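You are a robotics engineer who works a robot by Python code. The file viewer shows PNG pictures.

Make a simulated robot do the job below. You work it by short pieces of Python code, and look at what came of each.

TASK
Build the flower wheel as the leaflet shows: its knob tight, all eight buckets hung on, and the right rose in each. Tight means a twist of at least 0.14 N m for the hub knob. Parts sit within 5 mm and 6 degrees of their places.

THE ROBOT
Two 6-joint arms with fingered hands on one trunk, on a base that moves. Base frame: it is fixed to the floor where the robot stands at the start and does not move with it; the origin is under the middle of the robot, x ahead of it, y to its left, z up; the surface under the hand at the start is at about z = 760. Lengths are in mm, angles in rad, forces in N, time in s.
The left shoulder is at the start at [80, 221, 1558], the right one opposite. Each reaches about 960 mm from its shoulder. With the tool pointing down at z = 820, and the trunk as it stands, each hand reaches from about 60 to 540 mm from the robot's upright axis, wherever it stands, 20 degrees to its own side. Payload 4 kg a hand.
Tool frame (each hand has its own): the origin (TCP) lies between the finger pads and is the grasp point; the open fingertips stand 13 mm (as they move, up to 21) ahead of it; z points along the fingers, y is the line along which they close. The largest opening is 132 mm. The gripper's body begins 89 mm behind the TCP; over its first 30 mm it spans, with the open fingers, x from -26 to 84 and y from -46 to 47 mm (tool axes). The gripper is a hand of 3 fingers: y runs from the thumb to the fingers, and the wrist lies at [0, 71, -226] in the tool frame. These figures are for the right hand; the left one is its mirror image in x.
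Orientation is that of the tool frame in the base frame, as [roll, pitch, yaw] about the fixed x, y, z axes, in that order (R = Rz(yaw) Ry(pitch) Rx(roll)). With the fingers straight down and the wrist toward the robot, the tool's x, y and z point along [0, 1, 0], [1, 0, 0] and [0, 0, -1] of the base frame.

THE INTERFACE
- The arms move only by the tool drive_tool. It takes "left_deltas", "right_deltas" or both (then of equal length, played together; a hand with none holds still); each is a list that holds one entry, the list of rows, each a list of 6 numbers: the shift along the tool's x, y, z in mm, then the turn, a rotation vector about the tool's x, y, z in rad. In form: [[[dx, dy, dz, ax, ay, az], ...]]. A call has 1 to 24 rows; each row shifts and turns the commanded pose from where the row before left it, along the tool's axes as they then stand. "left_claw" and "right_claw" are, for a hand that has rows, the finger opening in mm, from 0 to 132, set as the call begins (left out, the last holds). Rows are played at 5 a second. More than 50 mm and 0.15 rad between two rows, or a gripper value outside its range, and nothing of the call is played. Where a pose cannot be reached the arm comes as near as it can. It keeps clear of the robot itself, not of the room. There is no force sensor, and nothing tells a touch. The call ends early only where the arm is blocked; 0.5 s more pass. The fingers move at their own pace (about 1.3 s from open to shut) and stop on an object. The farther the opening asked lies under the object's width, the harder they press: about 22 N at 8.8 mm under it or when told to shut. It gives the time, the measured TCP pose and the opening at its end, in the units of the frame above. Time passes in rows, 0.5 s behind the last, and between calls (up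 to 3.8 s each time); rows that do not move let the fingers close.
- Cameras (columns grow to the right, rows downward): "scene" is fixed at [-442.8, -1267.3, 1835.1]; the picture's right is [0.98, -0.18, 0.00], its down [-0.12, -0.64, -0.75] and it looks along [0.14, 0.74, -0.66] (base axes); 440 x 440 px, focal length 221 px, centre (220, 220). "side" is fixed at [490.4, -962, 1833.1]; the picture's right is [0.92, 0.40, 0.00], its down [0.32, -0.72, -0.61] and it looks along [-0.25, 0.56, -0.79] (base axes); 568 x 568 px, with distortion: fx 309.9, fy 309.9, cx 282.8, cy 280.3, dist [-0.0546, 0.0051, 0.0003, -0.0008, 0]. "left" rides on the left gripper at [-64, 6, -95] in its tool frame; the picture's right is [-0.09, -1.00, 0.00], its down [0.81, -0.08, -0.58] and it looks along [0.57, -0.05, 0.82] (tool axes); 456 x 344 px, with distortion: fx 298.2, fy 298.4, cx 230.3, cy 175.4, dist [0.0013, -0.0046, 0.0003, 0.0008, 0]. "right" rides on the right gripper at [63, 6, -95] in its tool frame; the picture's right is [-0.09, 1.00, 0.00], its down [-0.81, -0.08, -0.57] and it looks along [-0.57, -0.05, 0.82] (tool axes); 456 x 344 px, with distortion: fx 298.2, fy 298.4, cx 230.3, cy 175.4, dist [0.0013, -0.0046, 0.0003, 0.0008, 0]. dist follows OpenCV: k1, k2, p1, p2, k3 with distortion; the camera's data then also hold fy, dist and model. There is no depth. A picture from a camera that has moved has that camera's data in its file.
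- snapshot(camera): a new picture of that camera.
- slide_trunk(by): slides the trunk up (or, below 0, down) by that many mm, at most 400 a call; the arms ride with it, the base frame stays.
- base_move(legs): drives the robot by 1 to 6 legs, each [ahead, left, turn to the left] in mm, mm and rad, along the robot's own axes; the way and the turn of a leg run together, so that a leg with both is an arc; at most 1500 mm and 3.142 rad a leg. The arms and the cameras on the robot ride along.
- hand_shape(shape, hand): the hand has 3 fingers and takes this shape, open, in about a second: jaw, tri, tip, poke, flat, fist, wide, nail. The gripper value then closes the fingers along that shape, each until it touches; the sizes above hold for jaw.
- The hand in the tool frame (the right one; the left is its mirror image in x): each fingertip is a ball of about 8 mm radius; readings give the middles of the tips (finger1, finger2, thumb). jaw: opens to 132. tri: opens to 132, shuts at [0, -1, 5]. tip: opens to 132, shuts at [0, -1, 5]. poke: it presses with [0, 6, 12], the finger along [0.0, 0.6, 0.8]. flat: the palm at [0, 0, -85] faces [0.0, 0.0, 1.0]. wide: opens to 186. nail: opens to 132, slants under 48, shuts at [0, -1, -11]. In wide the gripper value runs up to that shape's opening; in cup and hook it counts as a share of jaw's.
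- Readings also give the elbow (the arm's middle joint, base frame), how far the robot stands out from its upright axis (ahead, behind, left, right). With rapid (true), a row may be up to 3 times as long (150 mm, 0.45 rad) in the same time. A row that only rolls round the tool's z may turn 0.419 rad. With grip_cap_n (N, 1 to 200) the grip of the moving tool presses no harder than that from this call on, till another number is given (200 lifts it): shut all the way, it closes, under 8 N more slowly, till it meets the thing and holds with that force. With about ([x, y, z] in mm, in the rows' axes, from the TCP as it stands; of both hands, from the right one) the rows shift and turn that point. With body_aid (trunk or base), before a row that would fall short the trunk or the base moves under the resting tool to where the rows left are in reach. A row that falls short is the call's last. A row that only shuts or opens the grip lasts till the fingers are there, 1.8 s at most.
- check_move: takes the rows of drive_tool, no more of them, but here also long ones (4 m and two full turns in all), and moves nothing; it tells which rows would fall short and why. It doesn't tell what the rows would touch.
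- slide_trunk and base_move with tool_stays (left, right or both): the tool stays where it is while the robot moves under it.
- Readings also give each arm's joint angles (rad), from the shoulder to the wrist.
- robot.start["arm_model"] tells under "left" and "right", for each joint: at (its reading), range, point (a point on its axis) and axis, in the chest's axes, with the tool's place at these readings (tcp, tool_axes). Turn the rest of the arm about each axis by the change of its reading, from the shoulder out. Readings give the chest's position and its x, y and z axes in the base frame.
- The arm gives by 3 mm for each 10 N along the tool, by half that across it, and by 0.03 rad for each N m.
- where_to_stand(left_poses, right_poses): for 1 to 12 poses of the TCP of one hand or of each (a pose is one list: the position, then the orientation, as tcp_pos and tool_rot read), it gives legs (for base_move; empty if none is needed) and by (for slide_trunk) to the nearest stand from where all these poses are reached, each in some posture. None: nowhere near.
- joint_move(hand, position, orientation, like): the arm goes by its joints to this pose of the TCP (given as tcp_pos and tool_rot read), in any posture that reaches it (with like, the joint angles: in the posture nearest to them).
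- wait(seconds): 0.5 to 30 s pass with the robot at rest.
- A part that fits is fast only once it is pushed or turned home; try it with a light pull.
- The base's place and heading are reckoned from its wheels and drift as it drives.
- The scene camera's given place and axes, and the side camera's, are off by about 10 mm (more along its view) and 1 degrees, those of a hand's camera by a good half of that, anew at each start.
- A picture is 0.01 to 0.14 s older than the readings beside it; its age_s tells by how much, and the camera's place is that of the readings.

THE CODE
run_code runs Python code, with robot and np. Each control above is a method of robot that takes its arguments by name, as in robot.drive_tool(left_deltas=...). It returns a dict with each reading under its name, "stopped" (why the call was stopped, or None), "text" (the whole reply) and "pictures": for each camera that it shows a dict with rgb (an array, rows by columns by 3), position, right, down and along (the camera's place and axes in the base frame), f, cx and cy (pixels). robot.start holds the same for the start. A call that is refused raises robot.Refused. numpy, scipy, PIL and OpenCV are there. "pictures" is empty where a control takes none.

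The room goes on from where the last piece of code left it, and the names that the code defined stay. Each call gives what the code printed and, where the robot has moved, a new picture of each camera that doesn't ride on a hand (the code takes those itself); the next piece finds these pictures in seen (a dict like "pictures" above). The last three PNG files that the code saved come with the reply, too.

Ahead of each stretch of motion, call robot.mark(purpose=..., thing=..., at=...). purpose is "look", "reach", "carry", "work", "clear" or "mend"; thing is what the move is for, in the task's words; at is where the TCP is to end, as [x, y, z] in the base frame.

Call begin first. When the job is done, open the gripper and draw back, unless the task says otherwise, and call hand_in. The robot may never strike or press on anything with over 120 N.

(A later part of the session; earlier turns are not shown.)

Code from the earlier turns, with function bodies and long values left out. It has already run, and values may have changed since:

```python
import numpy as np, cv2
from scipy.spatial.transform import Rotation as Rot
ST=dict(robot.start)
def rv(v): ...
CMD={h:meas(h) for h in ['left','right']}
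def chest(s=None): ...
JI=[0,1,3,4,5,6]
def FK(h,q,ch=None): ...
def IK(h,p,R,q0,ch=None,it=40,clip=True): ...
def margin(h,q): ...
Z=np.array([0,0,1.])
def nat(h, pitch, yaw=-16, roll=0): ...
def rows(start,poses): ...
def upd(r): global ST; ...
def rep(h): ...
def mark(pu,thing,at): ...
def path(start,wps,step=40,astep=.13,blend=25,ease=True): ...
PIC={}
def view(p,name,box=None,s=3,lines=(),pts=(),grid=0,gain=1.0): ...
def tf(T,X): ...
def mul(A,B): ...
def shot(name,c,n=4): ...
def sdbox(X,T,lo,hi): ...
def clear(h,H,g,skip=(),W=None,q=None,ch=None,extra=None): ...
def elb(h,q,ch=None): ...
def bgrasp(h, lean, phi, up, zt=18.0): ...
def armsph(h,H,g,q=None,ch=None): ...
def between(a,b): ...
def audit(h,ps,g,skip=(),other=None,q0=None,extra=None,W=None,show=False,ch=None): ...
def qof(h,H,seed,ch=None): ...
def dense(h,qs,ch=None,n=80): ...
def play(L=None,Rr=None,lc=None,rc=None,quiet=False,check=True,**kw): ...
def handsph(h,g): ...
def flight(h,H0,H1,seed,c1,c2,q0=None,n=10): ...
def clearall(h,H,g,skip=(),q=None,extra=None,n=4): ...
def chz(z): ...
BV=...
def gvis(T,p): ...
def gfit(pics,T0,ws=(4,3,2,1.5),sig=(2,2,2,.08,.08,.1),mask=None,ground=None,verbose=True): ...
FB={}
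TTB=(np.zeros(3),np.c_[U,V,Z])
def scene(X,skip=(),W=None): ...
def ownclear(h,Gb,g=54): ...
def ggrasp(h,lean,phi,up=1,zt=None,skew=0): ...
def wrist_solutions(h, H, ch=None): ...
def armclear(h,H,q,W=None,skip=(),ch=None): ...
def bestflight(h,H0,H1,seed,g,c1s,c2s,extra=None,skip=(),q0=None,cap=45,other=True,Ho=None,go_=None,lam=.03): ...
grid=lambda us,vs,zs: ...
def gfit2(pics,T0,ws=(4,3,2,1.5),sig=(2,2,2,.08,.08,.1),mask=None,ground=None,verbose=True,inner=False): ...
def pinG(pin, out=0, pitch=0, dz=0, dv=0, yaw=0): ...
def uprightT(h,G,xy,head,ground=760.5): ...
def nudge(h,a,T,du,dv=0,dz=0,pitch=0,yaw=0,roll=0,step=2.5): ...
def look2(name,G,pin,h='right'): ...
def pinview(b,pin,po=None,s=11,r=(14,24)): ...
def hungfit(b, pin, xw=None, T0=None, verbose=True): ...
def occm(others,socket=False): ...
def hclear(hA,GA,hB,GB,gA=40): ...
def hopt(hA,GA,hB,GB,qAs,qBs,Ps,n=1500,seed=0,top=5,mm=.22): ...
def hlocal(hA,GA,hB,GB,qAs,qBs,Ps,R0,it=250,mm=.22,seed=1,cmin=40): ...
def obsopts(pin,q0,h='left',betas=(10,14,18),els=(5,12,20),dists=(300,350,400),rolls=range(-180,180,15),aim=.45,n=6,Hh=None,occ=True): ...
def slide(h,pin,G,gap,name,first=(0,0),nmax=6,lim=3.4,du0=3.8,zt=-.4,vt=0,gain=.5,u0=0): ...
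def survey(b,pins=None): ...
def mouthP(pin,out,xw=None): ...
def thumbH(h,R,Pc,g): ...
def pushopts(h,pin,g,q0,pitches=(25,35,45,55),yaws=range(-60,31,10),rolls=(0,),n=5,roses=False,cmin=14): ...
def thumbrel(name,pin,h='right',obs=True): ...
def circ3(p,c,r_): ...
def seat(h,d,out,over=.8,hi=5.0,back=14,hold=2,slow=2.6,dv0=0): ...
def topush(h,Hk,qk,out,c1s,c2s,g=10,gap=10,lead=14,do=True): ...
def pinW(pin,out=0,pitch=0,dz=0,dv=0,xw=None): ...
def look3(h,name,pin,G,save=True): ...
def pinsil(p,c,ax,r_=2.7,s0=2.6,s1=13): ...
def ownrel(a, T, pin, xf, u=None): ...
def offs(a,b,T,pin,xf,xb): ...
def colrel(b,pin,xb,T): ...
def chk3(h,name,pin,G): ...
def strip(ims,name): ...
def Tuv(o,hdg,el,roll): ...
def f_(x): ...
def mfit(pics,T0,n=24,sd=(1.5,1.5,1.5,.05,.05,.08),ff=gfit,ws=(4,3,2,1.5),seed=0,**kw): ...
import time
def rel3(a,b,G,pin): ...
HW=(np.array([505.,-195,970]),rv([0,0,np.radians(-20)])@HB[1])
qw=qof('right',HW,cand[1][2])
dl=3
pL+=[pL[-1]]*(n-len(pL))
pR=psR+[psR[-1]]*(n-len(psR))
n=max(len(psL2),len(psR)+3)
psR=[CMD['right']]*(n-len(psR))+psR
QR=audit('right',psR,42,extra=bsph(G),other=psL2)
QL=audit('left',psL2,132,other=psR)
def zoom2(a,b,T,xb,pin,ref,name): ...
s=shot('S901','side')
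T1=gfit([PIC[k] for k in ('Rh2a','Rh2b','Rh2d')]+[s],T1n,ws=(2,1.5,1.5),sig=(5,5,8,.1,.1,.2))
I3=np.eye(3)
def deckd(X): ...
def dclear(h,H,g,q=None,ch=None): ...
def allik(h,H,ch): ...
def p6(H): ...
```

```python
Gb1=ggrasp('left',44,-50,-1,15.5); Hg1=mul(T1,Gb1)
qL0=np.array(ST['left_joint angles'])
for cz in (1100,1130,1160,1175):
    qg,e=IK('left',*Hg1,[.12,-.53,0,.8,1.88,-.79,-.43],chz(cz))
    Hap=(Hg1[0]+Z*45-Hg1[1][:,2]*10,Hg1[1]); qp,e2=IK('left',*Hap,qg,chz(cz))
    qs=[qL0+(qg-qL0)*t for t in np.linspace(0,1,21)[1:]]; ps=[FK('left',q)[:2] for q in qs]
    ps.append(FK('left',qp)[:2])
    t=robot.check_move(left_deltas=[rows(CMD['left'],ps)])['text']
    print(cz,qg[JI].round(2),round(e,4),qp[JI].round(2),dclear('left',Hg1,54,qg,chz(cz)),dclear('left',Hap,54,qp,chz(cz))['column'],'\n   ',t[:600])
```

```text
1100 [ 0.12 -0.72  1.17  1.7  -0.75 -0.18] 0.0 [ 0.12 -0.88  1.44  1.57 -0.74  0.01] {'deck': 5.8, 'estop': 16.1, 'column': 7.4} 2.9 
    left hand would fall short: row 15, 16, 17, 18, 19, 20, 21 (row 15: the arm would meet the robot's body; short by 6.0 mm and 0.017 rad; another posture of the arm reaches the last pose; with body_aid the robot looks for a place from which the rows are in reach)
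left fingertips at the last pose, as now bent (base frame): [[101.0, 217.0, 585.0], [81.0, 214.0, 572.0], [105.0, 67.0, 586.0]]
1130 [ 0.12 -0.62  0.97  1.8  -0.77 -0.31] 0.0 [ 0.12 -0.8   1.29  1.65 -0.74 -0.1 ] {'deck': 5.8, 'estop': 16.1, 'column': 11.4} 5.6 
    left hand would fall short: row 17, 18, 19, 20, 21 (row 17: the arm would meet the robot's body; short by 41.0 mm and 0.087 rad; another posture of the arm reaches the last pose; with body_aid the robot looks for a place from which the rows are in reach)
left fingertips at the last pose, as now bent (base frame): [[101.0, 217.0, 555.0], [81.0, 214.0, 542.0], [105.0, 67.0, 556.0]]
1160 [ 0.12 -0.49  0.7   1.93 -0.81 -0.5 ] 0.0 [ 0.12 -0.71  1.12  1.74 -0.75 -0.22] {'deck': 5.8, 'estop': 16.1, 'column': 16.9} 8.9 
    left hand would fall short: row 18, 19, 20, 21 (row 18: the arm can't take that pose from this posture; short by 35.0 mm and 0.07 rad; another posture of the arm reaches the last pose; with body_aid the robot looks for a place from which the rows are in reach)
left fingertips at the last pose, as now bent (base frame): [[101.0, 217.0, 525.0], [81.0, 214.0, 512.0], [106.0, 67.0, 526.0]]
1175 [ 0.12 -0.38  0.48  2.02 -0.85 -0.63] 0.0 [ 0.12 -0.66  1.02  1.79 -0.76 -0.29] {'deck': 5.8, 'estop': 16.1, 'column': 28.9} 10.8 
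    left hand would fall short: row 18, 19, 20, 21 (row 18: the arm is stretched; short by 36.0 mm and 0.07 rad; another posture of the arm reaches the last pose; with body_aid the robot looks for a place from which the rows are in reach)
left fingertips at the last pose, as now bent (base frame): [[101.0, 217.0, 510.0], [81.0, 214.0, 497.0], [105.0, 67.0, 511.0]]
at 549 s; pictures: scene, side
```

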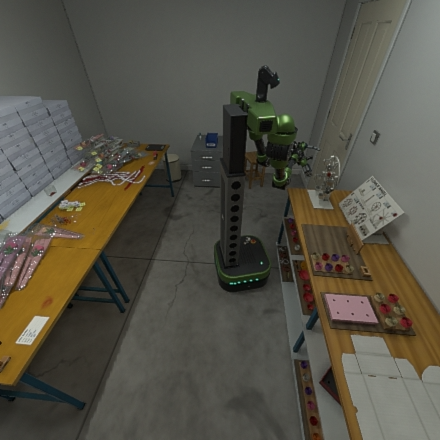

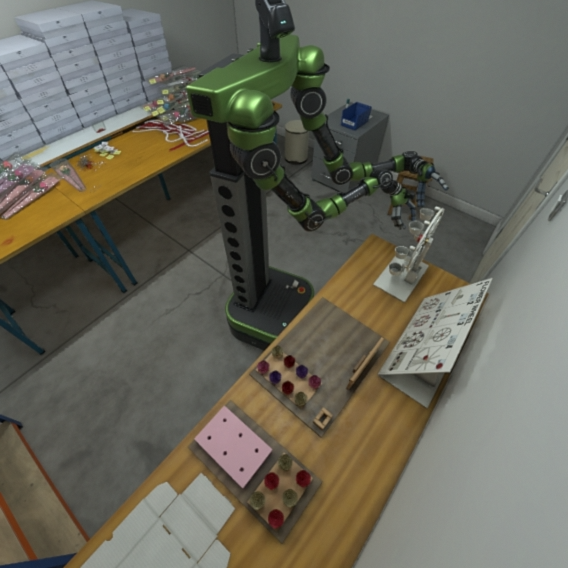

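```python
import re
def probe(qlist,h='left'):
    ps=[FK(h,np.array(q,float))[:2] for q in qlist]; t=robot.check_move(**{h+'_deltas':[rows(CMD[h],ps)]})['text']; return t.split('\n')[0][:260]
for j1 in (.25,.12,0,-.1,-.3):
    qm=np.array([j1,0,0,1.35,1.7,-.8,0.]); ql=[qL0+(qm-qL0)*t for t in np.linspace(0,1,9)[1:]]+[qm+[0,-.07*k,0,0,0,0,0] for k in range(1,15)]
    print(j1,probe(ql))
```

```text
0.25 left hand would fall short: row 15, 16, 17, 18, 19, 20, 21, 22 (row 15: the arm would meet the robot's body; short by 16.0 mm and 0.017 rad; no clear posture reaches the last pose from here; it does with the base -71.0 mm ahead and -71.0 to the left; it does w
0.12 left hand would fall short: row 18, 19, 21, 22 (row 18: the arm would meet the robot's body; short by 49.0 mm and 0.07 rad; no clear posture reaches the last pose from here; it does with the base -71.0 mm ahead and -71.0 to the left; it does with the tool turn
0 left hand would fall short: row 18, 19, 21, 22 (row 18: the arm can't take that pose from this posture; short by 52.0 mm and 0.07 rad; no clear posture reaches the last pose from here; it does with the base -100.0 mm ahead and 0.0 to the left; it does with the
-0.1 left hand would fall short: row 18, 22 (row 18: the arm can't take that pose from this posture; short by 52.0 mm and 0.07 rad; no clear posture reaches the last pose from here; it does with the base -100.0 mm ahead and 0.0 to the left; it does with the tool tu
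-0.3 left hand would fall short: row 4, 5, 6, 7, 8, 9, 10, 11, 12, 18, 19, 20, 22 (row 4: the arm would meet the other arm; short by 50.0 mm and 0.192 rad; no clear posture reaches the last pose from here; it does with the base -100.0 mm ahead and 0.0 to the left;
at 549 s; pictures: scene, side
```

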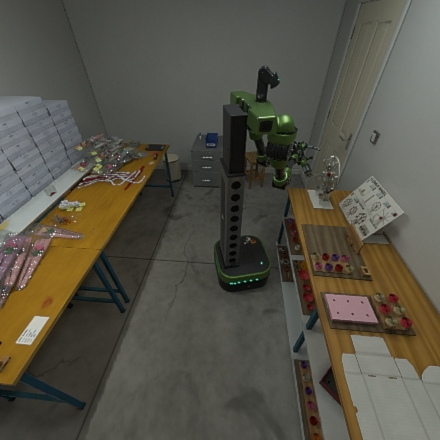

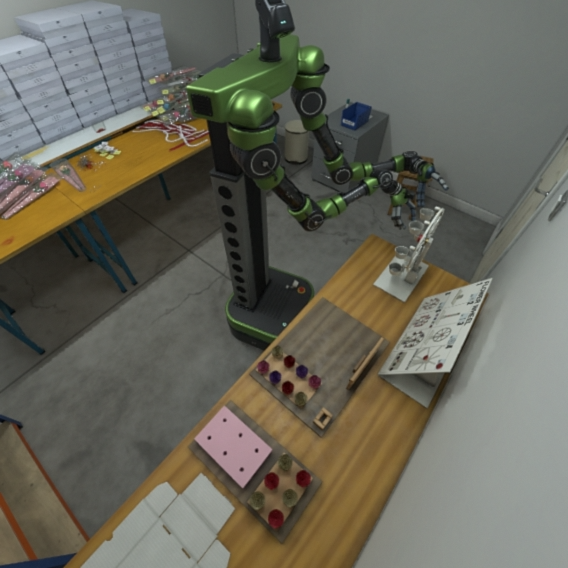

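```python
DZ=217.
Hap=(Hg1[0]+Z*52-Hg1[1][:,2]*8,Hg1[1]); Hpost=(Hap[0]+Z*DZ,Hap[1]); qpost=qof('left',Hpost,[.12,-.8,0,1.3,1.65,-.74,-.1]); print(qpost.round(2),Hpost[0].round(),dclear('left',Hpost,56,qpost))
qpre=qpost+np.array([-.04,.34,0,0,0,0,0]); Hpre=FK('left',qpre)[:2]; print(Hpre[0].round(),FK('left',qpre)[2][5].round())
c1,c2=bestflight('left',CMD['left'],Hpre,qpre,100,grid((-80,-160),(0,40),(0,)),grid((40,80),(0,40),(60,140)),other=True,cap=70)
psL=path(CMD['left'],flight('left',CMD['left'],Hpre,qpre,c1,c2),step=42,astep=.142)
SD=np.array([490.,-30]); 
HW=(np.array([455.,-215,1075]),nat('right',52,-22,0)); qw=qof('right',HW,[0,-.1,0,2.3,-.4,-1.2,2.5]); print(qw.round(2),elb('right',qw),clear('right',(HW[0]-Z*DZ,HW[1]),60,q=qw,ch=chz(1352-DZ)))
c1,c2=bestflight('right',CMD['right'],HW,qw,60,grid((-50,-90),(0,-40),(0,40)),grid((0,-40),(60,),(0,-20)),other=False,cap=60)
psR=path(CMD['right'],flight('right',CMD['right'],HW,qw,c1,c2),step=34,astep=.142)
dl=2; n=max(len(psR),len(psL)+dl); pL=[CMD['left']]*dl+psL; pL+=[pL[-1]]*(n-len(pL)); pR=psR+[psR[-1]]*(n-len(psR))
QR=audit('right',pR,60,other=pL); QL=audit('left',pL,80,other=pR,show=True)
print(min(between(armsph('left',A,80,qa_),armsph('right',B,60,qb_)) for A,B,qa_,qb_ in zip(pL,pR,QL,QR)))
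print(robot.check_move(left_deltas=[rows(CMD['left'],pL)],right_deltas=[rows(CMD['right'],pR)])['text'][:500])
```

```text
[ 0.12 -0.8   0.    1.3   1.64 -0.74 -0.1 ] [ 97. 144. 556.] {'deck': 281.5, 'estop': 256.5, 'column': 5.4}
[358. 165. 605.] [177. 231. 742.]
[(array([-80.,   0.,   0.]), array([80., 40., 60.]), np.float64(-21.5), 535, np.float64(0.01)), (array([-80.,   0.,   0.]), array([80., -0., 60.]), np.float64(-21.5), 537, np.float64(0.01))]
Traceback (most recent call last):
  File "code381", line 7, in <module>
    HW=(np.array([455.,-215,1075]),nat('right',52,-22,0)); qw=qof('right',HW,[0,-.1,0,2.3,-.4,-1.2,2.5]); print(qw.round(2),elb('right',qw),clear('right',(HW[0]-Z*DZ,HW[1]),60,q=qw,ch=chz(1352-DZ)))
                                                              ~~~^^^^^^^^^^^^^^^^^^^^^^^^^^^^^^^^^^^^^^^
  File "code57", line 15, in qof
    q,e=IK(h,*H,seed,ch); assert e<2e-3,('ik',e,q); return q
                                 ^^^^^^
AssertionError: ('ik', np.float64(0.1749296065188695), array([ 0.052, -0.063,  0.   ,  2.566,  0.483, -1.761,  1.964]))
at 549 s; pictures: none, as the robot has not moved
```

```python
Hpre=(Hpost[0]+np.array([175,10,40.]),Hpost[1]); qpre=qof('left',Hpre,[.05,-.5,0,1.3,1.65,-.74,-.1]); print(qpre.round(2),Hpre[0].round(),FK('left',qpre)[2][5].round())
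c1,c2=bestflight('left',CMD['left'],Hpre,qpre,100,grid((-80,-160,-220),(0,40),(0,)),grid((0,40),(0,40),(80,160)),other=False,cap=80)
psL=path(CMD['left'],flight('left',CMD['left'],Hpre,qpre,c1,c2),step=42,astep=.142)
TS=(np.r_[SD,759.8],rv([0,0,np.radians(-5)])); HgR=mul(TS,bgrasp('right',38,-22,1,17)); qgR=[q for q in wrist_solutions('right',HgR) if q[5]<0][0]; print('grasp',qgR.round(2))
qR0=np.array(ST['right_joint angles']); cand=[]
for x in (460,500,540):
  for y in (-100,-160,-220):
    for z in (1060,1090):
      for pt in (25,35,45):
        for yw in (-30,-15,0):
          H=(np.array([x,y,z],float),nat('right',pt,yw,0)); q,e=IK('right',*H,qgR)
          if e>2e-3 or margin('right',q)<.2 or q[1]<-.3 or elb('right',q)<20 or q[5]>-.35: continue
          c=min(clear('right',(H[0]-Z*d,H[1]),60,q=q,ch=chz(1352-d))[0] for d in (0,60,120,180,240))
          if c>55: cand.append((np.linalg.norm(q-qR0)+np.linalg.norm(q-qgR),H,q,c,pt,yw))
cand.sort(key=lambda o:o[0])
for o_ in cand[:5]: print(round(o_[0],2),o_[1][0],o_[2][JI].round(2),round(o_[3]),o_[4:])
```

```text
[-0.05 -0.61  0.    1.52  1.27 -0.68  0.56] [272. 154. 596.] [144. 220. 784.]
[(array([-220.,   40.,    0.]), array([ -0.,  40., 160.]), np.float64(65.3), 651, np.float64(-0.3)), (array([-220.,    0.,    0.]), array([ -0.,  40., 160.]), np.float64(65.9), 644, np.float64(-0.3))]
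grasp [-0.64 -0.17  0.    1.8  -0.21 -0.72  2.53]
at 549 s; pictures: none, as the robot has not moved
```

```python
for x,y,z,pt in ((500,-160,1060,25),(540,-220,1060,25),(560,-260,1060,15),(580,-260,1080,25),(600,-300,1080,35)):
    H=(np.array([x,y,z],float),nat('right',pt,-20,0)); q,e=IK('right',*H,qgR)
    print(x,y,z,pt,q[JI].round(2),round(e,3),round(elb('right',q)),[clear('right',(H[0]-Z*d,H[1]),60,q=q,ch=chz(1352-d)) for d in (0,120,230)])
QL=audit('left',psL,80,show=True)
print(robot.check_move(left_deltas=[rows(CMD['left'],psL)])['text'][:500])
```

```text
500 -160 1060 25 [-0.29 -0.33  2.53  0.13 -0.96  1.75] 0.0 61 [(np.float64(74.6293962562118), 'h22.5'), (np.float64(64.87483588545803), 'h337.5'), (np.float64(48.72252437772704), 'table')]
540 -220 1060 25 [-0.   -0.23  2.45  0.44 -1.04  1.5 ] 0.0 53 [(np.float64(91.2649772691416), 'h22.5'), (np.float64(81.79730205837657), 'h337.5'), (np.float64(40.731417453028236), 'tray')]
560 -260 1060 15 [ 0.14 -0.26  2.35  0.67 -0.87  1.16] 0.0 41 [(np.float64(113.09996289345648), 'h22.5'), (np.float64(104.6728314213833), 'rack'), (np.float64(40.74420438156983), 'tray')]
580 -260 1080 25 [ 0.14 -0.08  2.38  0.55 -1.17  1.44] 0.0 87 [(np.float64(123.0087522499316), 'h22.5'), (np.float64(98.0207966110432), 'h22.5'), (np.float64(60.72252437772704), 'tray')]
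600 -300 1080 35 [ 0.26  0.1   2.3   0.63 -1.43  1.53] 0.0 145 [(np.float64(155.78873750419945), 'h22.5'), (np.float64(86.15910317434498), 'rack'), (np.float64(18.964048829503657), 'rack')]
0 [ 648.  330. 1004.] [ 0.6   0.34  1.43  1.77 -1.35  1.89] 143 h202.5 66 242
1 [ 620.  339. 1000.] [ 0.64  0.22  1.59  1.75 -1.32  1.83] 157 h202.5 72 203
2 [587. 345. 992.] [ 0.68  0.09  1.75  1.72 -1.28  1.75] 172 h202.5 75 157
3 [551. 346. 979.] [ 0.72 -0.05  1.89  1.68 -1.23  1.67] 183 h202.5 56 103
4 [514. 342. 960.] [ 0.75 -0.2   1.99  1.65 -1.19  1.58] 177 table 47 50
5 [481. 333. 938.] [ 0.76 -0.33  2.07  1.62 -1.15  1.49] 151 table 42 1
6 [450. 320. 914.] [ 0.77 -0.45  2.11  1.59 -1.1   1.4 ] 129 table 50 -41
7 [422. 306. 887.] [ 0.77 -0.55  2.13  1.56 -1.07  1.33] 112 table 73 -73
8 [396. 289. 860.] [ 0.75 -0.63  2.13  1.53 -1.02  1.25] 107 table 101 -98
9 [372. 272. 831.] [ 0.71 -0.7   2.11  1.5  -0.99  1.17] 100 table 132 -112
10 [351. 254. 801.] [ 0.66 -0.74  2.07  1.47 -0.95  1.09] 80 table 167 -113
11 [332. 235. 770.] [ 0.59 -0.76  2.02  1.44 -0.91  1.01] 71 table 200 -103
12 [315. 217. 738.] [ 0.49 -0.77  1.96  1.41 -0.87  0.93] 77 table 222 -83
13 [301. 200. 708.] [ 0.39 -0.76  1.88  1.38 -0.83  0.85] 88 table 242 -58
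14 [289. 186. 680.] [ 0.28 -0.74  1.81  1.35 -0.79  0.78] 104 table 263 -33
15 [282. 174. 655.] [ 0.18 -0.7   1.73  1.33 -0.76  0.72] 120 table 283 -10
16 [276. 165. 630.] [ 0.08 -0.67  1.65  1.3  -0.73  0.65] 134 table 299 10
17 [272. 157. 606.] [-0.01 -0.63  1.56  1.28 -0.69  0.59] 132 table 316 27
18 [272. 154. 596.] [-0.05 -0.61  1.52  1.27 -0.68  0.56] 131 table 321 33
left n 19 ikerr 0.000 margin 0.39 step 0.16 clear 71 table @11 hands 42 elbow -113 q [-0.05 -0.61  1.52  1.27 -0.68  0.56]
left hand would fall short: row 7, 8, 9, 10, 11, 12, 13, 14, 15, 16 (row 7: the arm would meet the robot's body; short by 21.0 mm and 0.035 rad; another posture of the arm reaches the last pose; with body_aid the robot looks for a place from which the rows are in reach)
left fingertips at the last pose, as now bent (base frame): [[277.0, 228.0, 595.0], [257.0, 225.0, 582.0], [281.0, 78.0, 596.0]]
at 549 s; pictures: scene, side
```

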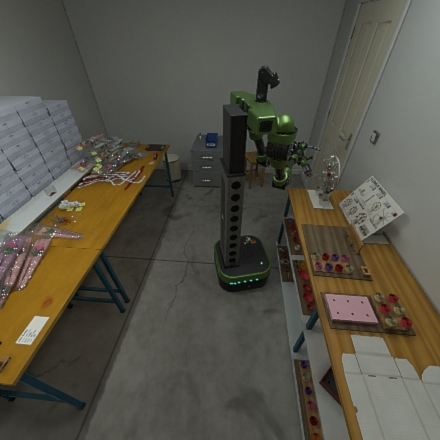

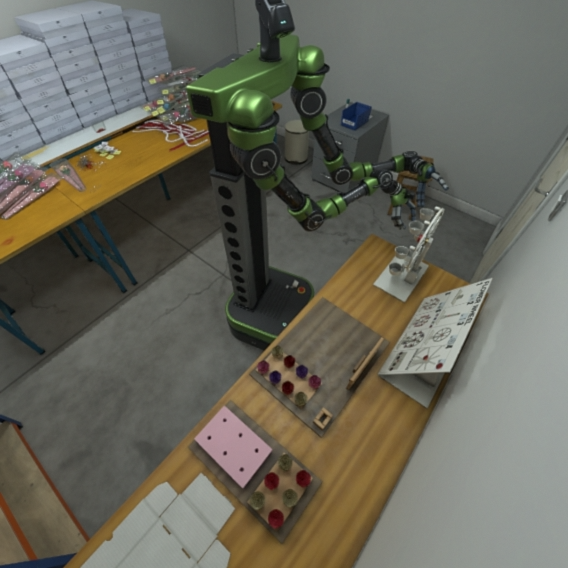

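```python
def jpath(h,q0,q1,g,extra=None,n=300,cap=70,seed=0,So=None,sd=.35,skip=(),emin=10,ends=0):
    rg=np.random.default_rng(seed); t=np.linspace(0,1,15)[1:,None]; best=None; S=handsph(h,g)
    if extra is not None: S=np.r_[S,extra]
    def ev(d1,d2):
        c1=q0+(q1-q0)/3+d1; c2=q0+(q1-q0)*2/3+d2; Q=(1-t)**3*q0+3*t*(1-t)**2*c1+3*t*t*(1-t)*c2+t**3*q1
        F=[FK(h,q) for q in Q]; tt=np.linspace(0,1,7)[:,None]
        X=np.vstack([np.r_[tf(f[:2],S[:,:3]),f[2][3]*(1-tt)+f[2][5]*tt] for f in F]); r=np.r_[S[:,3],[60,52,45,42,42,45,55]]; rr=np.tile(r,len(F))
        d=np.min([v-rr for v in scene(X,skip).values()],0).reshape(len(F),-1).min(1); P=np.array([FK(h,q0)[0]]+[f[0] for f in F])
        near=np.minimum(np.linalg.norm(P[1:]-P[0],axis=1),np.linalg.norm(P[1:]-P[-1],axis=1)); sc=(d+ends*np.maximum(0,90-near)).min()
        if So is not None: sc=min(sc,between((X,rr),So)+10)
        e=min(np.hypot(f[2][3][0]+100,f[2][3][1])-200 for f in F); mm=min(min(margin(h,q),-q[5]-.15) for q in Q); ln=np.linalg.norm(np.diff(P,axis=0),axis=1).sum(); jl_=np.linalg.norm(np.diff(np.r_[[q0],Q],axis=0),axis=1).sum()
        return min(sc,cap)-.04*ln-8*jl_-3*max(0,emin-e)-400*max(0,.15-mm),d1,d2,c1,c2,(round(sc),round(e),round(mm,2),round(ln))
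    best=ev(np.zeros(7),np.zeros(7)); m=np.array([.6,.6,0,.6,.7,.7,.5])
    for i in range(n):
        s=sd*(1-i/n)+.03; o=ev(best[1]+rg.normal(size=7)*m*s*(rg.random(7)<.5),best[2]+rg.normal(size=7)*m*s*(rg.random(7)<.5))
        if o[0]>best[0]: best=o
    print('jpath',best[5]); t=np.linspace(0,1,70)[1:,None]; Q=(1-t)**3*q0+3*t*(1-t)**2*best[3]+3*t*t*(1-t)*best[4]+t**3*q1
    return [FK(h,q)[:2] for q in Q]
def jflight(h,H0,H1,seed,g,q0=None,**k):
    w=jpath(h,qof(h,H0,ST[h+'_joint angles'] if q0 is None else q0),qof(h,H1,seed),g,**k); w[-1]=H1; return w
t0=time.time(); wL=jflight('left',CMD['left'],Hpre,qpre,80,n=200); print(time.time()-t0)
psL=path(CMD['left'],wL,step=42,astep=.142)
cand=[]
for x in (520,560,600):
  for y in (-160,-220,-260):
    for z in (1070,1090):
      for pt in (15,25,35):
        for yw in (-60,-45,-30,-15):
          H=(np.array([x,y,z],float),nat('right',pt,yw,0)); q,e=IK('right',*H,qgR)
          if e>2e-3 or margin('right',q)<.14 or elb('right',q)<20 or q[5]>-.35: continue
          c=min(clear('right',(H[0]-Z*d,H[1]),60,q=q,ch=chz(1352-d))[0] for d in (0,60,120,180,230))
          if c>50: cand.append((np.linalg.norm(q-qR0)+np.linalg.norm(q-qgR),H,q,c,pt,yw))
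cand.sort(key=lambda o:o[0])
for o_ in cand[:5]: print(round(o_[0],2),o_[1][0],o_[2][JI].round(2),round(o_[3]),o_[4:])
```

```text
jpath (-9, 11, np.float64(0.53), 658)
4.612084150314331
2.05 [ 560. -260. 1070.] [-0.34 -0.04  2.18 -0.81 -1.    2.42] 51 (15, -60)
2.09 [ 560. -260. 1070.] [-0.3   0.02  2.24 -0.62 -1.16  2.36] 51 (25, -60)
2.1 [ 560. -260. 1090.] [-0.34 -0.02  2.22 -0.78 -1.05  2.36] 57 (15, -60)
2.17 [ 560. -260. 1090.] [-0.3   0.05  2.27 -0.61 -1.21  2.32] 58 (25, -60)
2.18 [ 520. -220. 1070.] [-0.46 -0.04  2.3  -0.76 -1.25  2.46] 51 (25, -60)
at 549 s; pictures: none, as the robot has not moved
```

```python
qL0=qof('left',CMD['left'],ST['left_joint angles'])
for v1,v2 in (([.45,-.15,0,1.85,1.6,-1.15,1.5],[.15,-.55,0,1.85,1.4,-.88,1.0]),([.48,-.12,0,1.8,1.55,-1.1,1.5],[.2,-.5,0,1.75,1.35,-.82,1.0])):
    wL=dense('left',[qL0,np.array(v1),np.array(v2),qpre]); wL[-1]=Hpre
    psL=path(CMD['left'],wL,step=42,astep=.142); QL=audit('left',psL,80)
    if v1[0]==.45: keep=psL
psL=keep
HW,qw=cand[2][1],cand[2][2]
wR=jflight('right',CMD['right'],HW,qw,60,n=150,ends=.4)
psR=path(CMD['right'],wR,step=38,astep=.142)
dl=4; n=max(len(psR),len(psL)+dl); pL=[CMD['left']]*dl+psL; pL+=[pL[-1]]*(n-len(pL)); pR=psR+[psR[-1]]*(n-len(psR))
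QR=audit('right',pR,60,other=pL); QL=audit('left',pL,80,other=pR,show=True)
print(min(between(armsph('left',A,80,qa_),armsph('right',B,60,qb_)) for A,B,qa_,qb_ in zip(pL,pR,QL,QR)))
print(robot.check_move(left_deltas=[rows(CMD['left'],pL[-24:])],right_deltas=[rows(CMD['right'],pR[-24:])])['text'][:500])
```

```text
left n 17 ikerr 0.000 margin 0.54 step 0.18 clear -5 table @8 hands -24 elbow -4 q [-0.05 -0.61  1.52  1.27 -0.68  0.56]
left n 17 ikerr 0.000 margin 0.54 step 0.15 clear -21 table @10 hands -6 elbow -2 q [-0.05 -0.61  1.52  1.27 -0.68  0.56]
jpath (23, 67, np.float64(0.21), 562)
right n 21 ikerr 0.000 margin 0.22 step 0.13 clear 13 h22.5 @10 hands 84 elbow 68 q [-0.34 -0.02  2.22 -0.78 -1.05  2.36]
0 [ 662.  323. 1004.] [ 0.57  0.4   1.33  1.78 -1.37  1.92] 134 h202.5 82 262
1 [ 662.  323. 1004.] [ 0.57  0.4   1.33  1.78 -1.37  1.92] 134 h202.5 108 262
2 [ 662.  323. 1004.] [ 0.57  0.4   1.33  1.78 -1.37  1.92] 134 h202.5 90 262
3 [ 662.  323. 1004.] [ 0.57  0.4   1.33  1.78 -1.37  1.92] 134 h202.5 100 262
4 [647. 312. 999.] [ 0.57  0.32  1.45  1.76 -1.34  1.88] 127 h202.5 117 235
5 [623. 291. 990.] [ 0.55  0.19  1.62  1.72 -1.3   1.79] 114 h202.5 139 189
6 [597. 267. 972.] [ 0.52  0.05  1.76  1.68 -1.25  1.68] 104 h202.5 155 140
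7 [574. 247. 945.] [ 0.48 -0.06  1.83  1.63 -1.19  1.58] 88 h202.5 149 100
8 [554. 233. 912.] [ 0.45 -0.14  1.85  1.6  -1.15  1.51] 70 h202.5 170 71
9 [534. 218. 880.] [ 0.42 -0.21  1.85  1.57 -1.12  1.44] 69 table 191 49
10 [511. 202. 849.] [ 0.39 -0.28  1.85  1.55 -1.08  1.38] 40 table 212 30
11 [486. 186. 821.] [ 0.35 -0.34  1.85  1.52 -1.05  1.31] 14 table 241 14
12 [458. 171. 795.] [ 0.3  -0.41  1.85  1.49 -1.01  1.24] -5 table 268 2
13 [428. 158. 770.] [ 0.25 -0.47  1.85  1.46 -0.96  1.16] 11 table 292 -4
14 [401. 149. 748.] [ 0.18 -0.53  1.85  1.42 -0.91  1.05] 1 table 319 -3
15 [385. 147. 731.] [ 0.12 -0.56  1.84  1.38 -0.85  0.94] 2 table 337 4
16 [363. 146. 701.] [ 0.07 -0.58  1.78  1.34 -0.8   0.83] 29 table 356 12
17 [338. 147. 669.] [ 0.03 -0.6   1.71  1.32 -0.76  0.75] 66 table 381 19
18 [311. 149. 638.] [-0.   -0.6   1.64  1.3  -0.73  0.67] 100 table 409 25
19 [283. 152. 608.] [-0.04 -0.61  1.56  1.28 -0.69  0.59] 122 table 434 31
20 [272. 154. 596.] [-0.05 -0.61  1.52  1.27 -0.68  0.56] 131 table 443 33
left n 21 ikerr 0.000 margin 0.54 step 0.18 clear -5 table @12 hands 82 elbow -4 q [-0.05 -0.61  1.52  1.27 -0.68  0.56]
81.49020058423548
left hand would fall short: row 13, 14, 15, 16, 17, 18, 19, 20, 21 (row 13: the arm would meet the robot's body; short by 17.0 mm and 0.035 rad; another posture of the arm reaches the last pose; with body_aid the robot looks for a place from which the rows are in reach)
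left fingertips at the last pose, as now bent (base frame): [[277.0, 227.0, 596.0], [257.0, 225.0, 583.0], [281.0, 78.0, 596.0]]
right fingertips at the last pose, as now bent (base frame): [[528.0, -285.0, 1101.0], [526.0, -279.
at 549 s; pictures: scene, side
```

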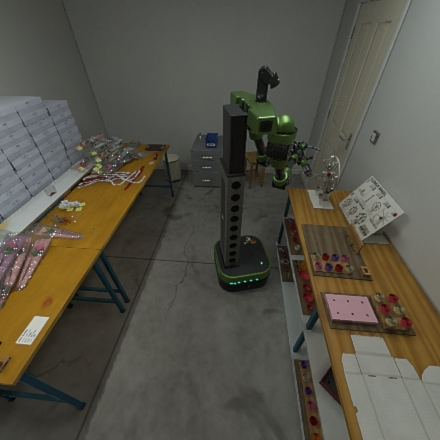

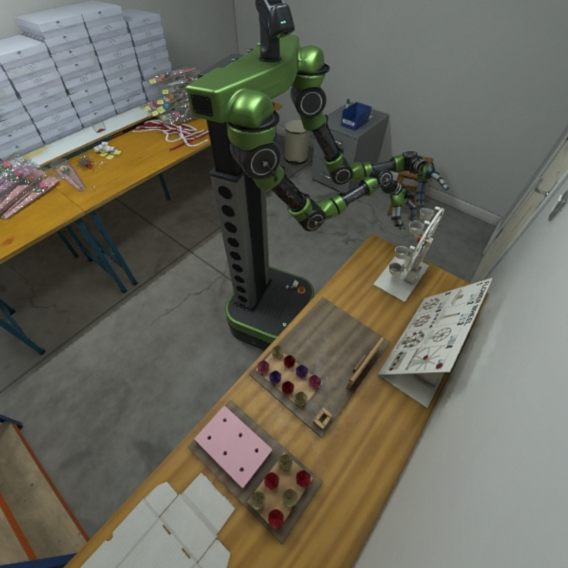

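```python
def elb2(e): return np.hypot(max(e[0]+60,0),max(abs(e[1])-125,0))-72
def jpath(h,q0,q1,g,extra=None,n=250,cap=70,seed=0,So=None,sd=.45,skip=(),emin=10,ends=0,starts=60):
    rg=np.random.default_rng(seed); t=np.linspace(0,1,19)[1:,None]; S=handsph(h,g)
    if extra is not None: S=np.r_[S,extra]
    P0=FK(h,q0)[0]; tt=np.linspace(0,1,7)[:,None]; r=np.r_[S[:,3],[60,52,45,42,42,45,55]]; rr=np.tile(r,len(t))
    def ev(d1,d2):
        c1=q0+(q1-q0)/3+d1; c2=q0+(q1-q0)*2/3+d2; Q=(1-t)**3*q0+3*t*(1-t)**2*c1+3*t*t*(1-t)*c2+t**3*q1
        F=[FK(h,q) for q in Q]
        X=np.vstack([np.r_[tf(f[:2],S[:,:3]),f[2][3]*(1-tt)+f[2][5]*tt] for f in F])
        d=np.min([v-rr for v in scene(X,skip).values()],0).reshape(len(F),-1).min(1); P=np.array([P0]+[f[0] for f in F])
        near=np.minimum(np.linalg.norm(P[1:]-P[0],axis=1),np.linalg.norm(P[1:]-P[-1],axis=1)); sc=(d+ends*np.maximum(0,90-near)).min()
        if So is not None: sc=min(sc,between((X,rr),So)+10)
        e=min(elb2(f[2][3]) for f in F); mm=min(min(margin(h,q),-q[5]-.15) for q in Q); ln=np.linalg.norm(np.diff(P,axis=0),axis=1).sum(); jl_=np.linalg.norm(np.diff(np.r_[[q0],Q],axis=0),axis=1).sum()
        return min(sc,cap)-.04*ln-10*jl_-3*max(0,emin-e)-400*max(0,.15-mm),d1,d2,c1,c2,(round(sc),round(e),round(mm,2),round(ln),round(jl_,2))
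    m=np.array([.6,.6,0,.6,.9,.9,.4]); pop=[ev(np.zeros(7),np.zeros(7))]
    for i in range(starts): d=rg.normal(size=7)*m*sd*1.6; pop.append(ev(d+rg.normal(size=7)*m*sd*.5,d+rg.normal(size=7)*m*sd*.5))
    pop.sort(key=lambda o:-o[0]); res=[]
    for best in pop[:3]:
        for i in range(n):
            s=sd*(1-i/n)**2+.03; d=rg.normal(size=7)*m*s*(rg.random(7)<.4); k=rg.integers(3); o=ev(best[1]+d*(k!=1),best[2]+d*(k!=2))
            if o[0]>best[0]: best=o
        res.append(best)
    best=max(res,key=lambda o:o[0]); print('jpath',[o[5] for o in res]); t=np.linspace(0,1,70)[1:,None]; Q=(1-t)**3*q0+3*t*(1-t)**2*best[3]+3*t*t*(1-t)*best[4]+t**3*q1
    return [FK(h,q)[:2] for q in Q]
t0=time.time(); wL=jflight('left',CMD['left'],Hpre,qpre,80,n=250,cap=60,emin=12); print(time.time()-t0)
psL=path(CMD['left'],wL,step=42,astep=.142); QL=audit('left',psL,80,show=True); print([round(elb2(FK('left',q)[2][3])) for q in QL])
```

```text
jpath [(61, 12, np.float64(0.26), 786, np.float64(2.84)), (60, 12, np.float64(0.19), 794, np.float64(2.56)), (64, 12, np.float64(0.31), 773, np.float64(2.58))]
19.578685760498047
0 [659. 331. 980.] [ 0.59  0.37  1.31  1.78 -1.32  1.92] 133 h202.5 69 252
1 [652. 342. 941.] [ 0.61  0.32  1.28  1.78 -1.25  1.9 ] 139 h202.5 88 236
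2 [642. 351. 902.] [ 0.62  0.27  1.25  1.78 -1.18  1.89] 152 h202.5 111 220
3 [631. 357. 863.] [ 0.64  0.23  1.22  1.77 -1.11  1.87] 134 table 126 205
4 [617. 361. 824.] [ 0.64  0.19  1.2   1.75 -1.04  1.85] 117 table 144 190
5 [601. 361. 785.] [ 0.65  0.15  1.18  1.73 -0.98  1.82] 107 table 165 176
6 [583. 360. 748.] [ 0.65  0.11  1.16  1.7  -0.92  1.79] 100 table 181 162
7 [563. 356. 712.] [ 0.64  0.07  1.14  1.67 -0.86  1.76] 95 table 199 148
8 [541. 351. 677.] [ 0.63  0.03  1.13  1.64 -0.8   1.72] 93 table 216 135
9 [517. 344. 645.] [ 0.62 -0.01  1.12  1.59 -0.73  1.67] 89 table 226 121
10 [490. 336. 614.] [ 0.6  -0.04  1.11  1.54 -0.67  1.62] 75 table 235 106
11 [462. 327. 586.] [ 0.56 -0.09  1.11  1.49 -0.62  1.56] 64 table 245 91
12 [435. 318. 565.] [ 0.53 -0.13  1.12  1.43 -0.56  1.48] 67 table 255 77
13 [412. 310. 550.] [ 0.48 -0.17  1.13  1.38 -0.52  1.41] 77 table 265 64
14 [393. 303. 541.] [ 0.44 -0.2   1.15  1.33 -0.49  1.34] 82 table 273 53
15 [378. 295. 537.] [ 0.39 -0.24  1.17  1.29 -0.48  1.26] 90 table 280 43
16 [366. 286. 535.] [ 0.35 -0.27  1.19  1.25 -0.46  1.19] 99 table 288 34
17 [355. 276. 537.] [ 0.3  -0.31  1.22  1.22 -0.46  1.11] 106 table 295 27
18 [346. 264. 541.] [ 0.25 -0.35  1.26  1.2  -0.47  1.03] 104 table 300 21
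19 [336. 249. 546.] [ 0.19 -0.39  1.3   1.19 -0.49  0.95] 102 table 307 17
20 [326. 231. 554.] [ 0.14 -0.43  1.34  1.18 -0.51  0.87] 103 table 309 15
21 [313. 211. 563.] [ 0.08 -0.48  1.39  1.19 -0.55  0.78] 106 table 312 16
22 [298. 189. 575.] [ 0.03 -0.53  1.44  1.22 -0.6   0.69] 113 table 315 21
23 [280. 164. 590.] [-0.03 -0.58  1.5   1.25 -0.65  0.6 ] 125 table 320 29
24 [272. 154. 596.] [-0.05 -0.61  1.52  1.27 -0.68  0.56] 131 table 321 33
left n 25 ikerr 0.000 margin 0.54 step 0.09 clear 64 table @11 hands 69 elbow 15 q [-0.05 -0.61  1.52  1.27 -0.68  0.56]
[269, 252, 235, 220, 205, 190, 176, 162, 148, 134, 119, 104, 88, 74, 61, 49, 38, 28, 19, 14, 12, 15, 23, 32, 36]
at 549 s; pictures: none, as the robot has not moved
```

```python
if '_scene2' not in globals(): _scene2=scene
def scene(X,skip=(),W=None):
    o=_scene2(X,skip,W)
    if 'table' not in skip: o['under']=sdbox(X,TTB,(368,-3000,0),(1100,367,745))
    return o
t0=time.time(); wL=jflight('left',CMD['left'],Hpre,qpre,80,n=300,cap=60,emin=12,starts=150); print(time.time()-t0)
psL=path(CMD['left'],wL,step=46,astep=.145); QL=audit('left',psL,80,show=True); print([round(elb2(FK('left',q)[2][3])) for q in QL])
c1,c2=bestflight('right',CMD['right'],HW,qw,60,grid((-60,-120),(0,-40),(0,40)),grid((0,-60,-120),(60,),(0,-20)),other=False,cap=60)
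psR=path(CMD['right'],flight('right',CMD['right'],HW,qw,c1,c2),step=38,astep=.142); QR=audit('right',psR,60)
```

```text
jpath [(60, 18, np.float64(0.3), 778, np.float64(2.83)), (60, 13, np.float64(0.41), 717, np.float64(2.96)), (60, 12, np.float64(0.15), 927, np.float64(2.94))]
26.693089962005615
0 [ 658.  312. 1004.] [ 0.56  0.39  1.37  1.75 -1.4   1.9 ] 128 wheel 57 258
1 [ 649.  293. 1003.] [ 0.53  0.37  1.44  1.7  -1.45  1.85] 106 wheel 42 249
2 [636. 271. 997.] [ 0.5   0.33  1.53  1.64 -1.5   1.79] 83 wheel 25 235
3 [617. 245. 986.] [ 0.46  0.27  1.62  1.58 -1.54  1.74] 70 wheel 7 214
4 [592. 216. 970.] [ 0.41  0.19  1.73  1.51 -1.58  1.68] 76 h202.5 -16 185
5 [563. 188. 953.] [ 0.36  0.1   1.82  1.45 -1.6   1.63] 72 h202.5 -55 154
6 [532. 163. 935.] [ 0.32  0.01  1.9   1.4  -1.6   1.58] 85 h202.5 -44 121
7 [500. 141. 917.] [ 0.27 -0.09  1.98  1.36 -1.59  1.53] 112 h202.5 -44 90
8 [466. 121. 899.] [ 0.23 -0.19  2.04  1.32 -1.56  1.48] 97 table -4 60
9 [431. 103. 880.] [ 0.18 -0.3   2.09  1.28 -1.52  1.43] 79 table 27 36
10 [395.  89. 859.] [ 0.14 -0.4   2.12  1.25 -1.46  1.37] 66 table 59 19
11 [360.  81. 834.] [ 0.09 -0.51  2.12  1.23 -1.38  1.29] 59 table 95 12
12 [330.  78. 804.] [ 0.05 -0.6   2.1   1.22 -1.27  1.19] 68 table 135 15
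13 [306.  83. 768.] [ 0.01 -0.66  2.04  1.21 -1.16  1.09] 77 table 176 22
14 [290.  94. 729.] [-0.01 -0.69  1.95  1.22 -1.04  0.97] 89 under 214 29
15 [280. 109. 690.] [-0.03 -0.69  1.84  1.23 -0.93  0.86] 102 under 249 32
16 [274. 126. 650.] [-0.04 -0.67  1.72  1.24 -0.82  0.74] 111 under 281 34
17 [272. 146. 611.] [-0.05 -0.63  1.58  1.26 -0.72  0.61] 118 under 310 33
18 [272. 154. 596.] [-0.05 -0.61  1.52  1.27 -0.68  0.56] 120 under 321 33
left n 19 ikerr 0.000 margin 0.41 step 0.14 clear 59 table @11 hands -55 elbow 12 q [-0.05 -0.61  1.52  1.27 -0.68  0.56]
[276, 267, 254, 234, 205, 172, 138, 102, 67, 36, 16, 13, 18, 24, 30, 33, 36, 36, 36]
[(array([-120.,  -40.,   40.]), array([-120.,   60.,    0.]), np.float64(58.4), 534, np.float64(0.18)), (array([-120.,    0.,   40.]), array([-120.,   60.,    0.]), np.float64(57.7), 539, np.float64(0.19))]
right n 16 ikerr 0.000 margin 0.19 step 0.17 clear 54 h202.5 @0 hands 83 elbow 73 q [-0.34 -0.02  2.22 -0.78 -1.05  2.36]
at 549 s; pictures: none, as the robot has not moved
```

```python
dl=5; n=max(len(psR),len(psL)+dl); pL=[CMD['left']]*dl+psL; pL+=[pL[-1]]*(n-len(pL)); pR=psR+[psR[-1]]*(n-len(psR)); print(n)
QR=audit('right',pR,60,other=pL); QL=audit('left',pL,80,other=pR)
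print([round(between(armsph('left',A,80,qa_),armsph('right',B,60,qb_))) for A,B,qa_,qb_ in zip(pL,pR,QL,QR)])
print(robot.check_move(left_deltas=[rows(CMD['left'],pL)],right_deltas=[rows(CMD['right'],pR)])['text'][:400])
```

```text
24
right n 24 ikerr 0.000 margin 0.19 step 0.17 clear 54 h202.5 @0 hands 83 elbow 73 q [-0.34 -0.02  2.22 -0.78 -1.05  2.36]
left n 24 ikerr 0.000 margin 0.41 step 0.14 clear 59 table @16 hands 81 elbow 12 q [-0.05 -0.61  1.52  1.27 -0.68  0.56]
[81, 105, 114, 132, 154, 174, 193, 209, 223, 219, 216, 213, 209, 215, 210, 216, 223, 237, 255, 275, 298, 319, 343, 347]
every row is in reach
left fingertips at the last pose, as now bent (base frame): [[276.0, 227.0, 596.0], [256.0, 224.0, 583.0], [281.0, 78.0, 596.0]]
right fingertips at the last pose, as now bent (base frame): [[528.0, -285.0, 1101.0], [526.0, -279.0, 1078.0], [593.0, -243.0, 1089.0]]
at 549 s; pictures: scene, side
```

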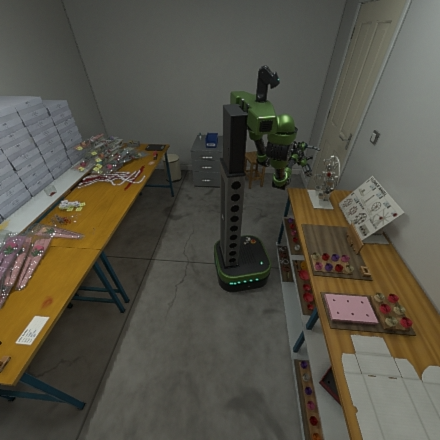

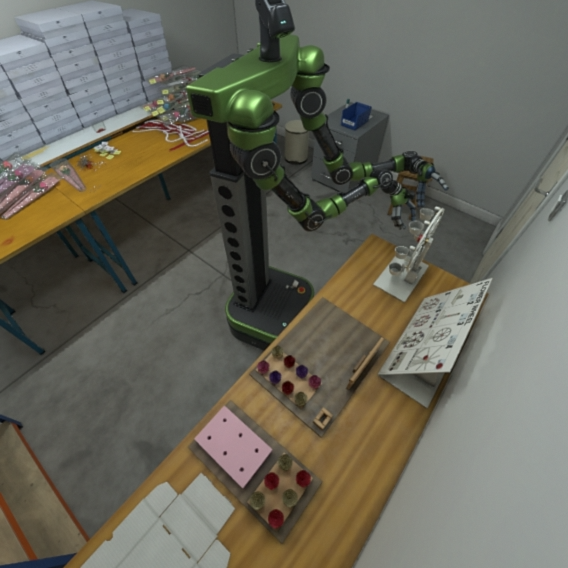

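```python
mark('mend','bucket',Hpre[0]); play(pL,pR,58,58)
wLdown=list(psL)
a=shot('Lf1a','left'); print(chest()[0]); view(a,'/tmp/f1c.png',s=2,lines=gvis(T1,a),gain=1.3)
```

```text
left t 554.7 pos [272.  153.8 594. ] err [ 0.285 -0.298 -2.208] rot err [-0.    -0.005  0.002] gap 57.8 q [-0.028 -0.609  0.     1.513  1.288 -0.689  0.527]
right t 554.7 pos [ 559.5 -257.8 1091.3] err [-0.5  2.2  1.3] rot err [-0.003  0.001 -0.002] gap 58.3 q [-0.36  -0.014  0.     2.224 -0.799 -1.063  2.367]
Lf1a cam-tool minus cmd [-0.3 -2.8 -1.9] [-1.2 -5.8  2.4]
[   0.9   -0.1 1352.4]
at 555 s; pictures: scene, side, f1c.png
```

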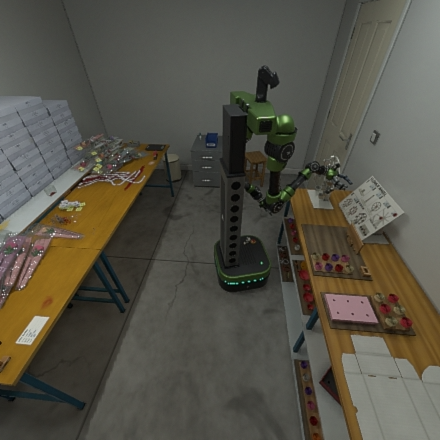

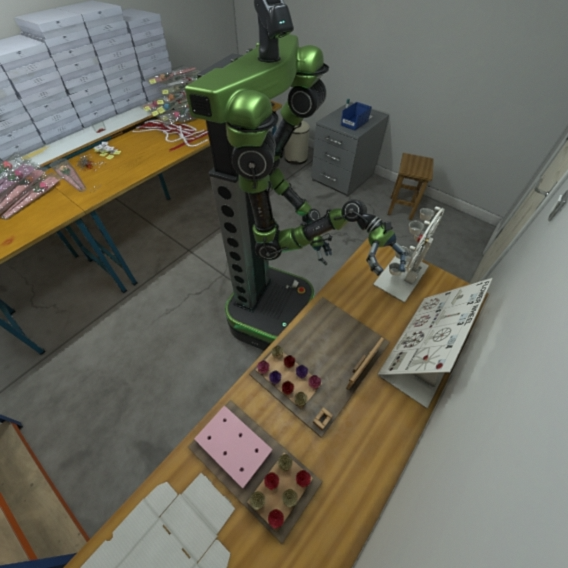

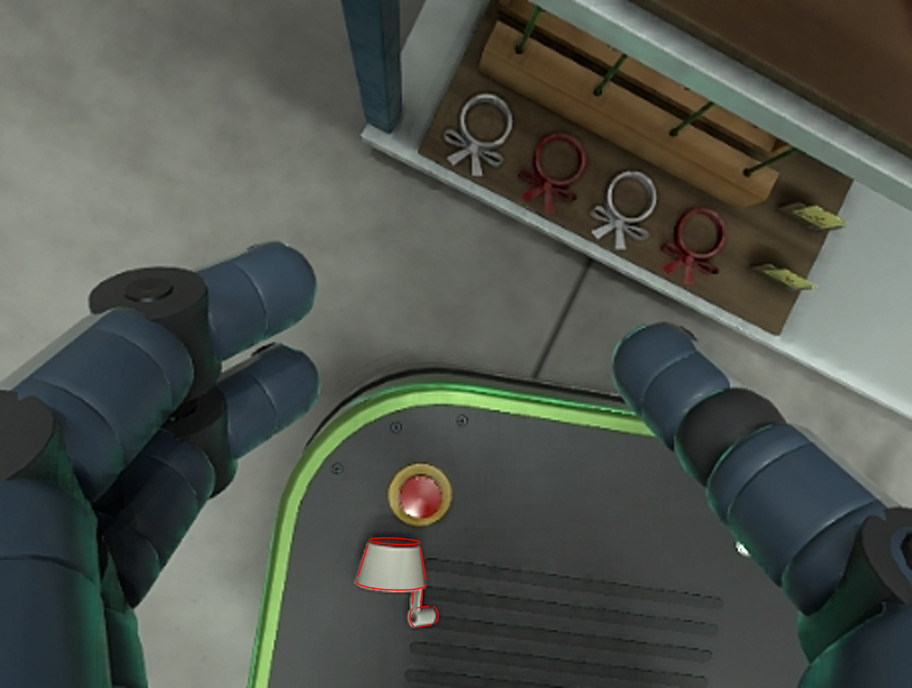

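```python
T1=gfit([a,PIC['Rh2a'],PIC['Rh2d'],s],T1,ws=(3,2,1.5),sig=(4,4,5,.08,.08,.15)); print(T1[0].round(1),T1[1].T.round(2),tf(T1,BV)[:,2].min())
dn=T1[1].T@-Z; phd=np.degrees(np.arctan2(dn[1],dn[0])); print(phd)
Gb1=ggrasp('left',44,phd+1,-1,15.8); Hg1=mul(T1,Gb1); Hap=(Hg1[0]+Z*52-Hg1[1][:,2]*8,Hg1[1]); Hpost=(Hap[0]+Z*DZ,Hap[1]); qpost=qof('left',Hpost,qpost); print(qpost.round(2),Hpost[0].round(),dclear('left',Hg1,56),elb2(FK('left',qpost)[2][3]))
```

```text
fit [-1.421  0.745 -0.68   0.012  0.007 -0.029] 
 sd [0.383 0.192 0.839 0.011 0.005 0.02 ] [('Lf1a', 102, 0.25), ('Rh2a', 113, 0.38), ('Rh2d', 110, 0.68), ('S901', 116, 0.25)]
[117.  147.4 272.5] [[-0.07 -0.78 -0.62]
 [ 0.23 -0.62  0.75]
 [-0.97 -0.08  0.22]] 254.00779727908395
-50.701709799118476
[ 0.13 -0.8   0.    1.29  1.65 -0.73 -0.13] [ 95. 145. 556.] {'deck': 5.9, 'estop': 17.9, 'column': 26.4} -6.067118387307573
at 555 s; pictures: none, as the robot has not moved
```

```python
Hpost=(Hpost[0]+[0,8,0],Hpost[1]); qpost=qof('left',Hpost,qpost); print(qpost.round(2),elb2(FK('left',qpost)[2][3]))
mark('mend','bucket',Hpost[0])
try:
    r=upd(robot.joint_move(hand='left',position=p6(Hpost)[:3],orientation=p6(Hpost)[3:],like=[float(x) for x in qpost])); CMD['left']=Hpost; print(r['text']); rep('left')
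    a=shot('Lf1b','left'); view(a,'/tmp/f1d.png',s=2,lines=gvis(T1,a),gain=1.3)
except robot.Refused as e: print('refused',e)
```

```text
[ 0.06 -0.8   0.    1.29  1.71 -0.7  -0.13] 10.800928514791963
clock: 556.2
left_tcp_pos: [95.1, 151.8, 555.2]
left_tool_rot: [-3.12, 0.579, -3.039]
left_finger_gap: 57.8
left_shape: jaw
left_fingertips: [[-11.8, 37.3, 5.4], [12.2, 37.1, 6.7], [0.8, -38.4, 4.2]]
left_joint angles: [0.054, -0.803, 0.0, 1.293, 1.717, -0.702, -0.138]
left_elbow: [-161.5, 208.4, 1060.3]
right_tcp_pos: [559.3, -257.7, 1091.7]
right_tool_rot: [3.132, -1.311, -1.04]
right_finger_gap: 58.3
right_shape: jaw
right_fingertips: [[11.5, 36.6, 4.8], [-12.3, 37.1, 5.2], [-0.6, -38.1, 3.9]]
right_joint angles: [-0.36, -0.01, 0.0, 2.225, -0.799, -1.066, 2.363]
right_elbow: [113.1, -209.7, 973.2]
trunk travel left (down, up): [-603.0, 237.0]
robot x, y, heading: [4.9, -1.1, -0.002]
stands out: [606.0, 290.0, 296.0, 313.0]
chest position: [-0.5, -0.6, 1349.4]
chest axes: [[1.0, -0.0001, -0.0003], [0.0001, 1.0, 0.0], [0.0003, 0.0, 1.0]]
left t 556.2 pos [ 95.1 151.8 555.2] err [ 0.221 -0.805 -0.319] rot err [-0.001 -0.    -0.   ] gap 57.8 q [ 0.054 -0.803  0.     1.293  1.717 -0.702 -0.138]
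Lf1b cam-tool minus cmd [-0.6 -2.3 -0.7] [-0.  -0.8  1. ]
at 556 s; pictures: scene, side, f1d.png
```

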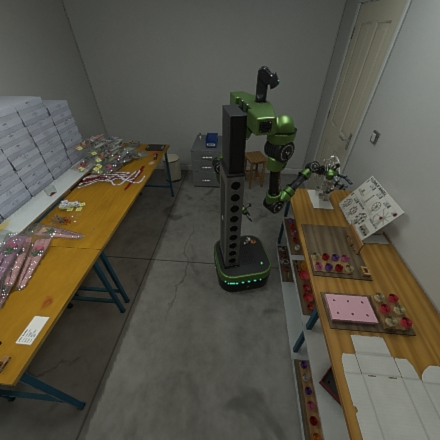

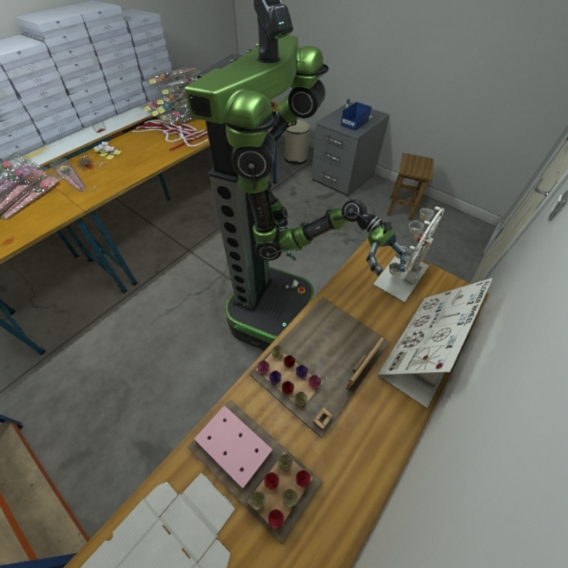

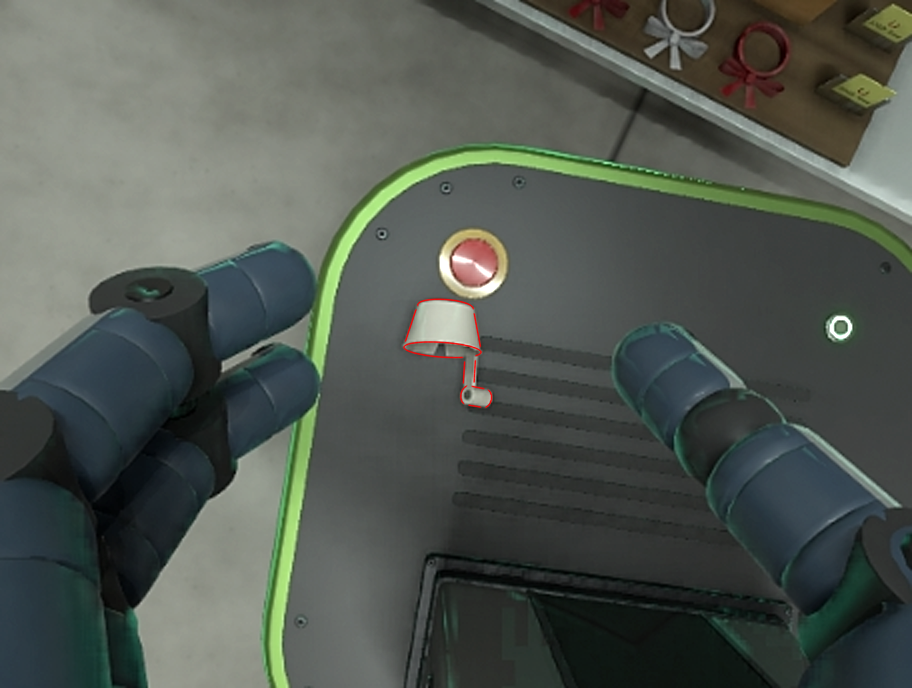

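```python
print(clear('right',(CMD['right'][0]-Z*DZ,CMD['right'][1]),60,q=np.array(ST['right_joint angles']),ch=chz(1352-DZ)))
mark('mend','bucket',Hpost[0]-Z*DZ)
r=upd(robot.slide_trunk(by=-DZ)); print(r.get('stopped'),chest()[0])
for h in ('left','right'): CMD[h]=(CMD[h][0]-Z*DZ,CMD[h][1]); rep(h)
a=shot('Lf1c','left'); T1=gfit2([a],T1,ws=(6,4,3,2),sig=(4,4,4,.08,.08,.15)); print(T1[0].round(1),T1[1].T.round(2),tf(T1,BV)[:,2].min())
view(a,'/tmp/f1e.png',s=2.4,lines=gvis(T1,a),gain=1.3,grid=20)
```

```text
(np.float64(57.19459358702372), 'h337.5')
None [  -0.1   -0.6 1132.6]
left t 559.5 pos [ 96.7 152.8 339.2] err [1.821 0.195 0.681] rot err [-0.001 -0.     0.001] gap 57.8 q [ 0.052 -0.805  0.     1.299  1.716 -0.7   -0.133]
right t 559.5 pos [ 558.7 -258.9  875.4] err [-1.3  1.1  2.4] rot err [-0.003  0.001 -0.002] gap 58.3 q [-0.36  -0.01   0.     2.229 -0.798 -1.07   2.361]
Lf1c cam-tool minus cmd [-0.6 -1.3 -0.2] [ 0.2  1.3 -0.1]
fit [ 0.881 -0.182  0.437  0.026 -0.015  0.042] 
 sd [0.074 0.092 0.507 0.004 0.003 0.007] [('Lf1c', 106, 0.27)]
[117.9 146.7 273.2] [[-0.08 -0.81 -0.58]
 [ 0.2  -0.58  0.79]
 [-0.98 -0.06  0.21]] 254.5155776022035
at 560 s; pictures: scene, side, f1e.png
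```

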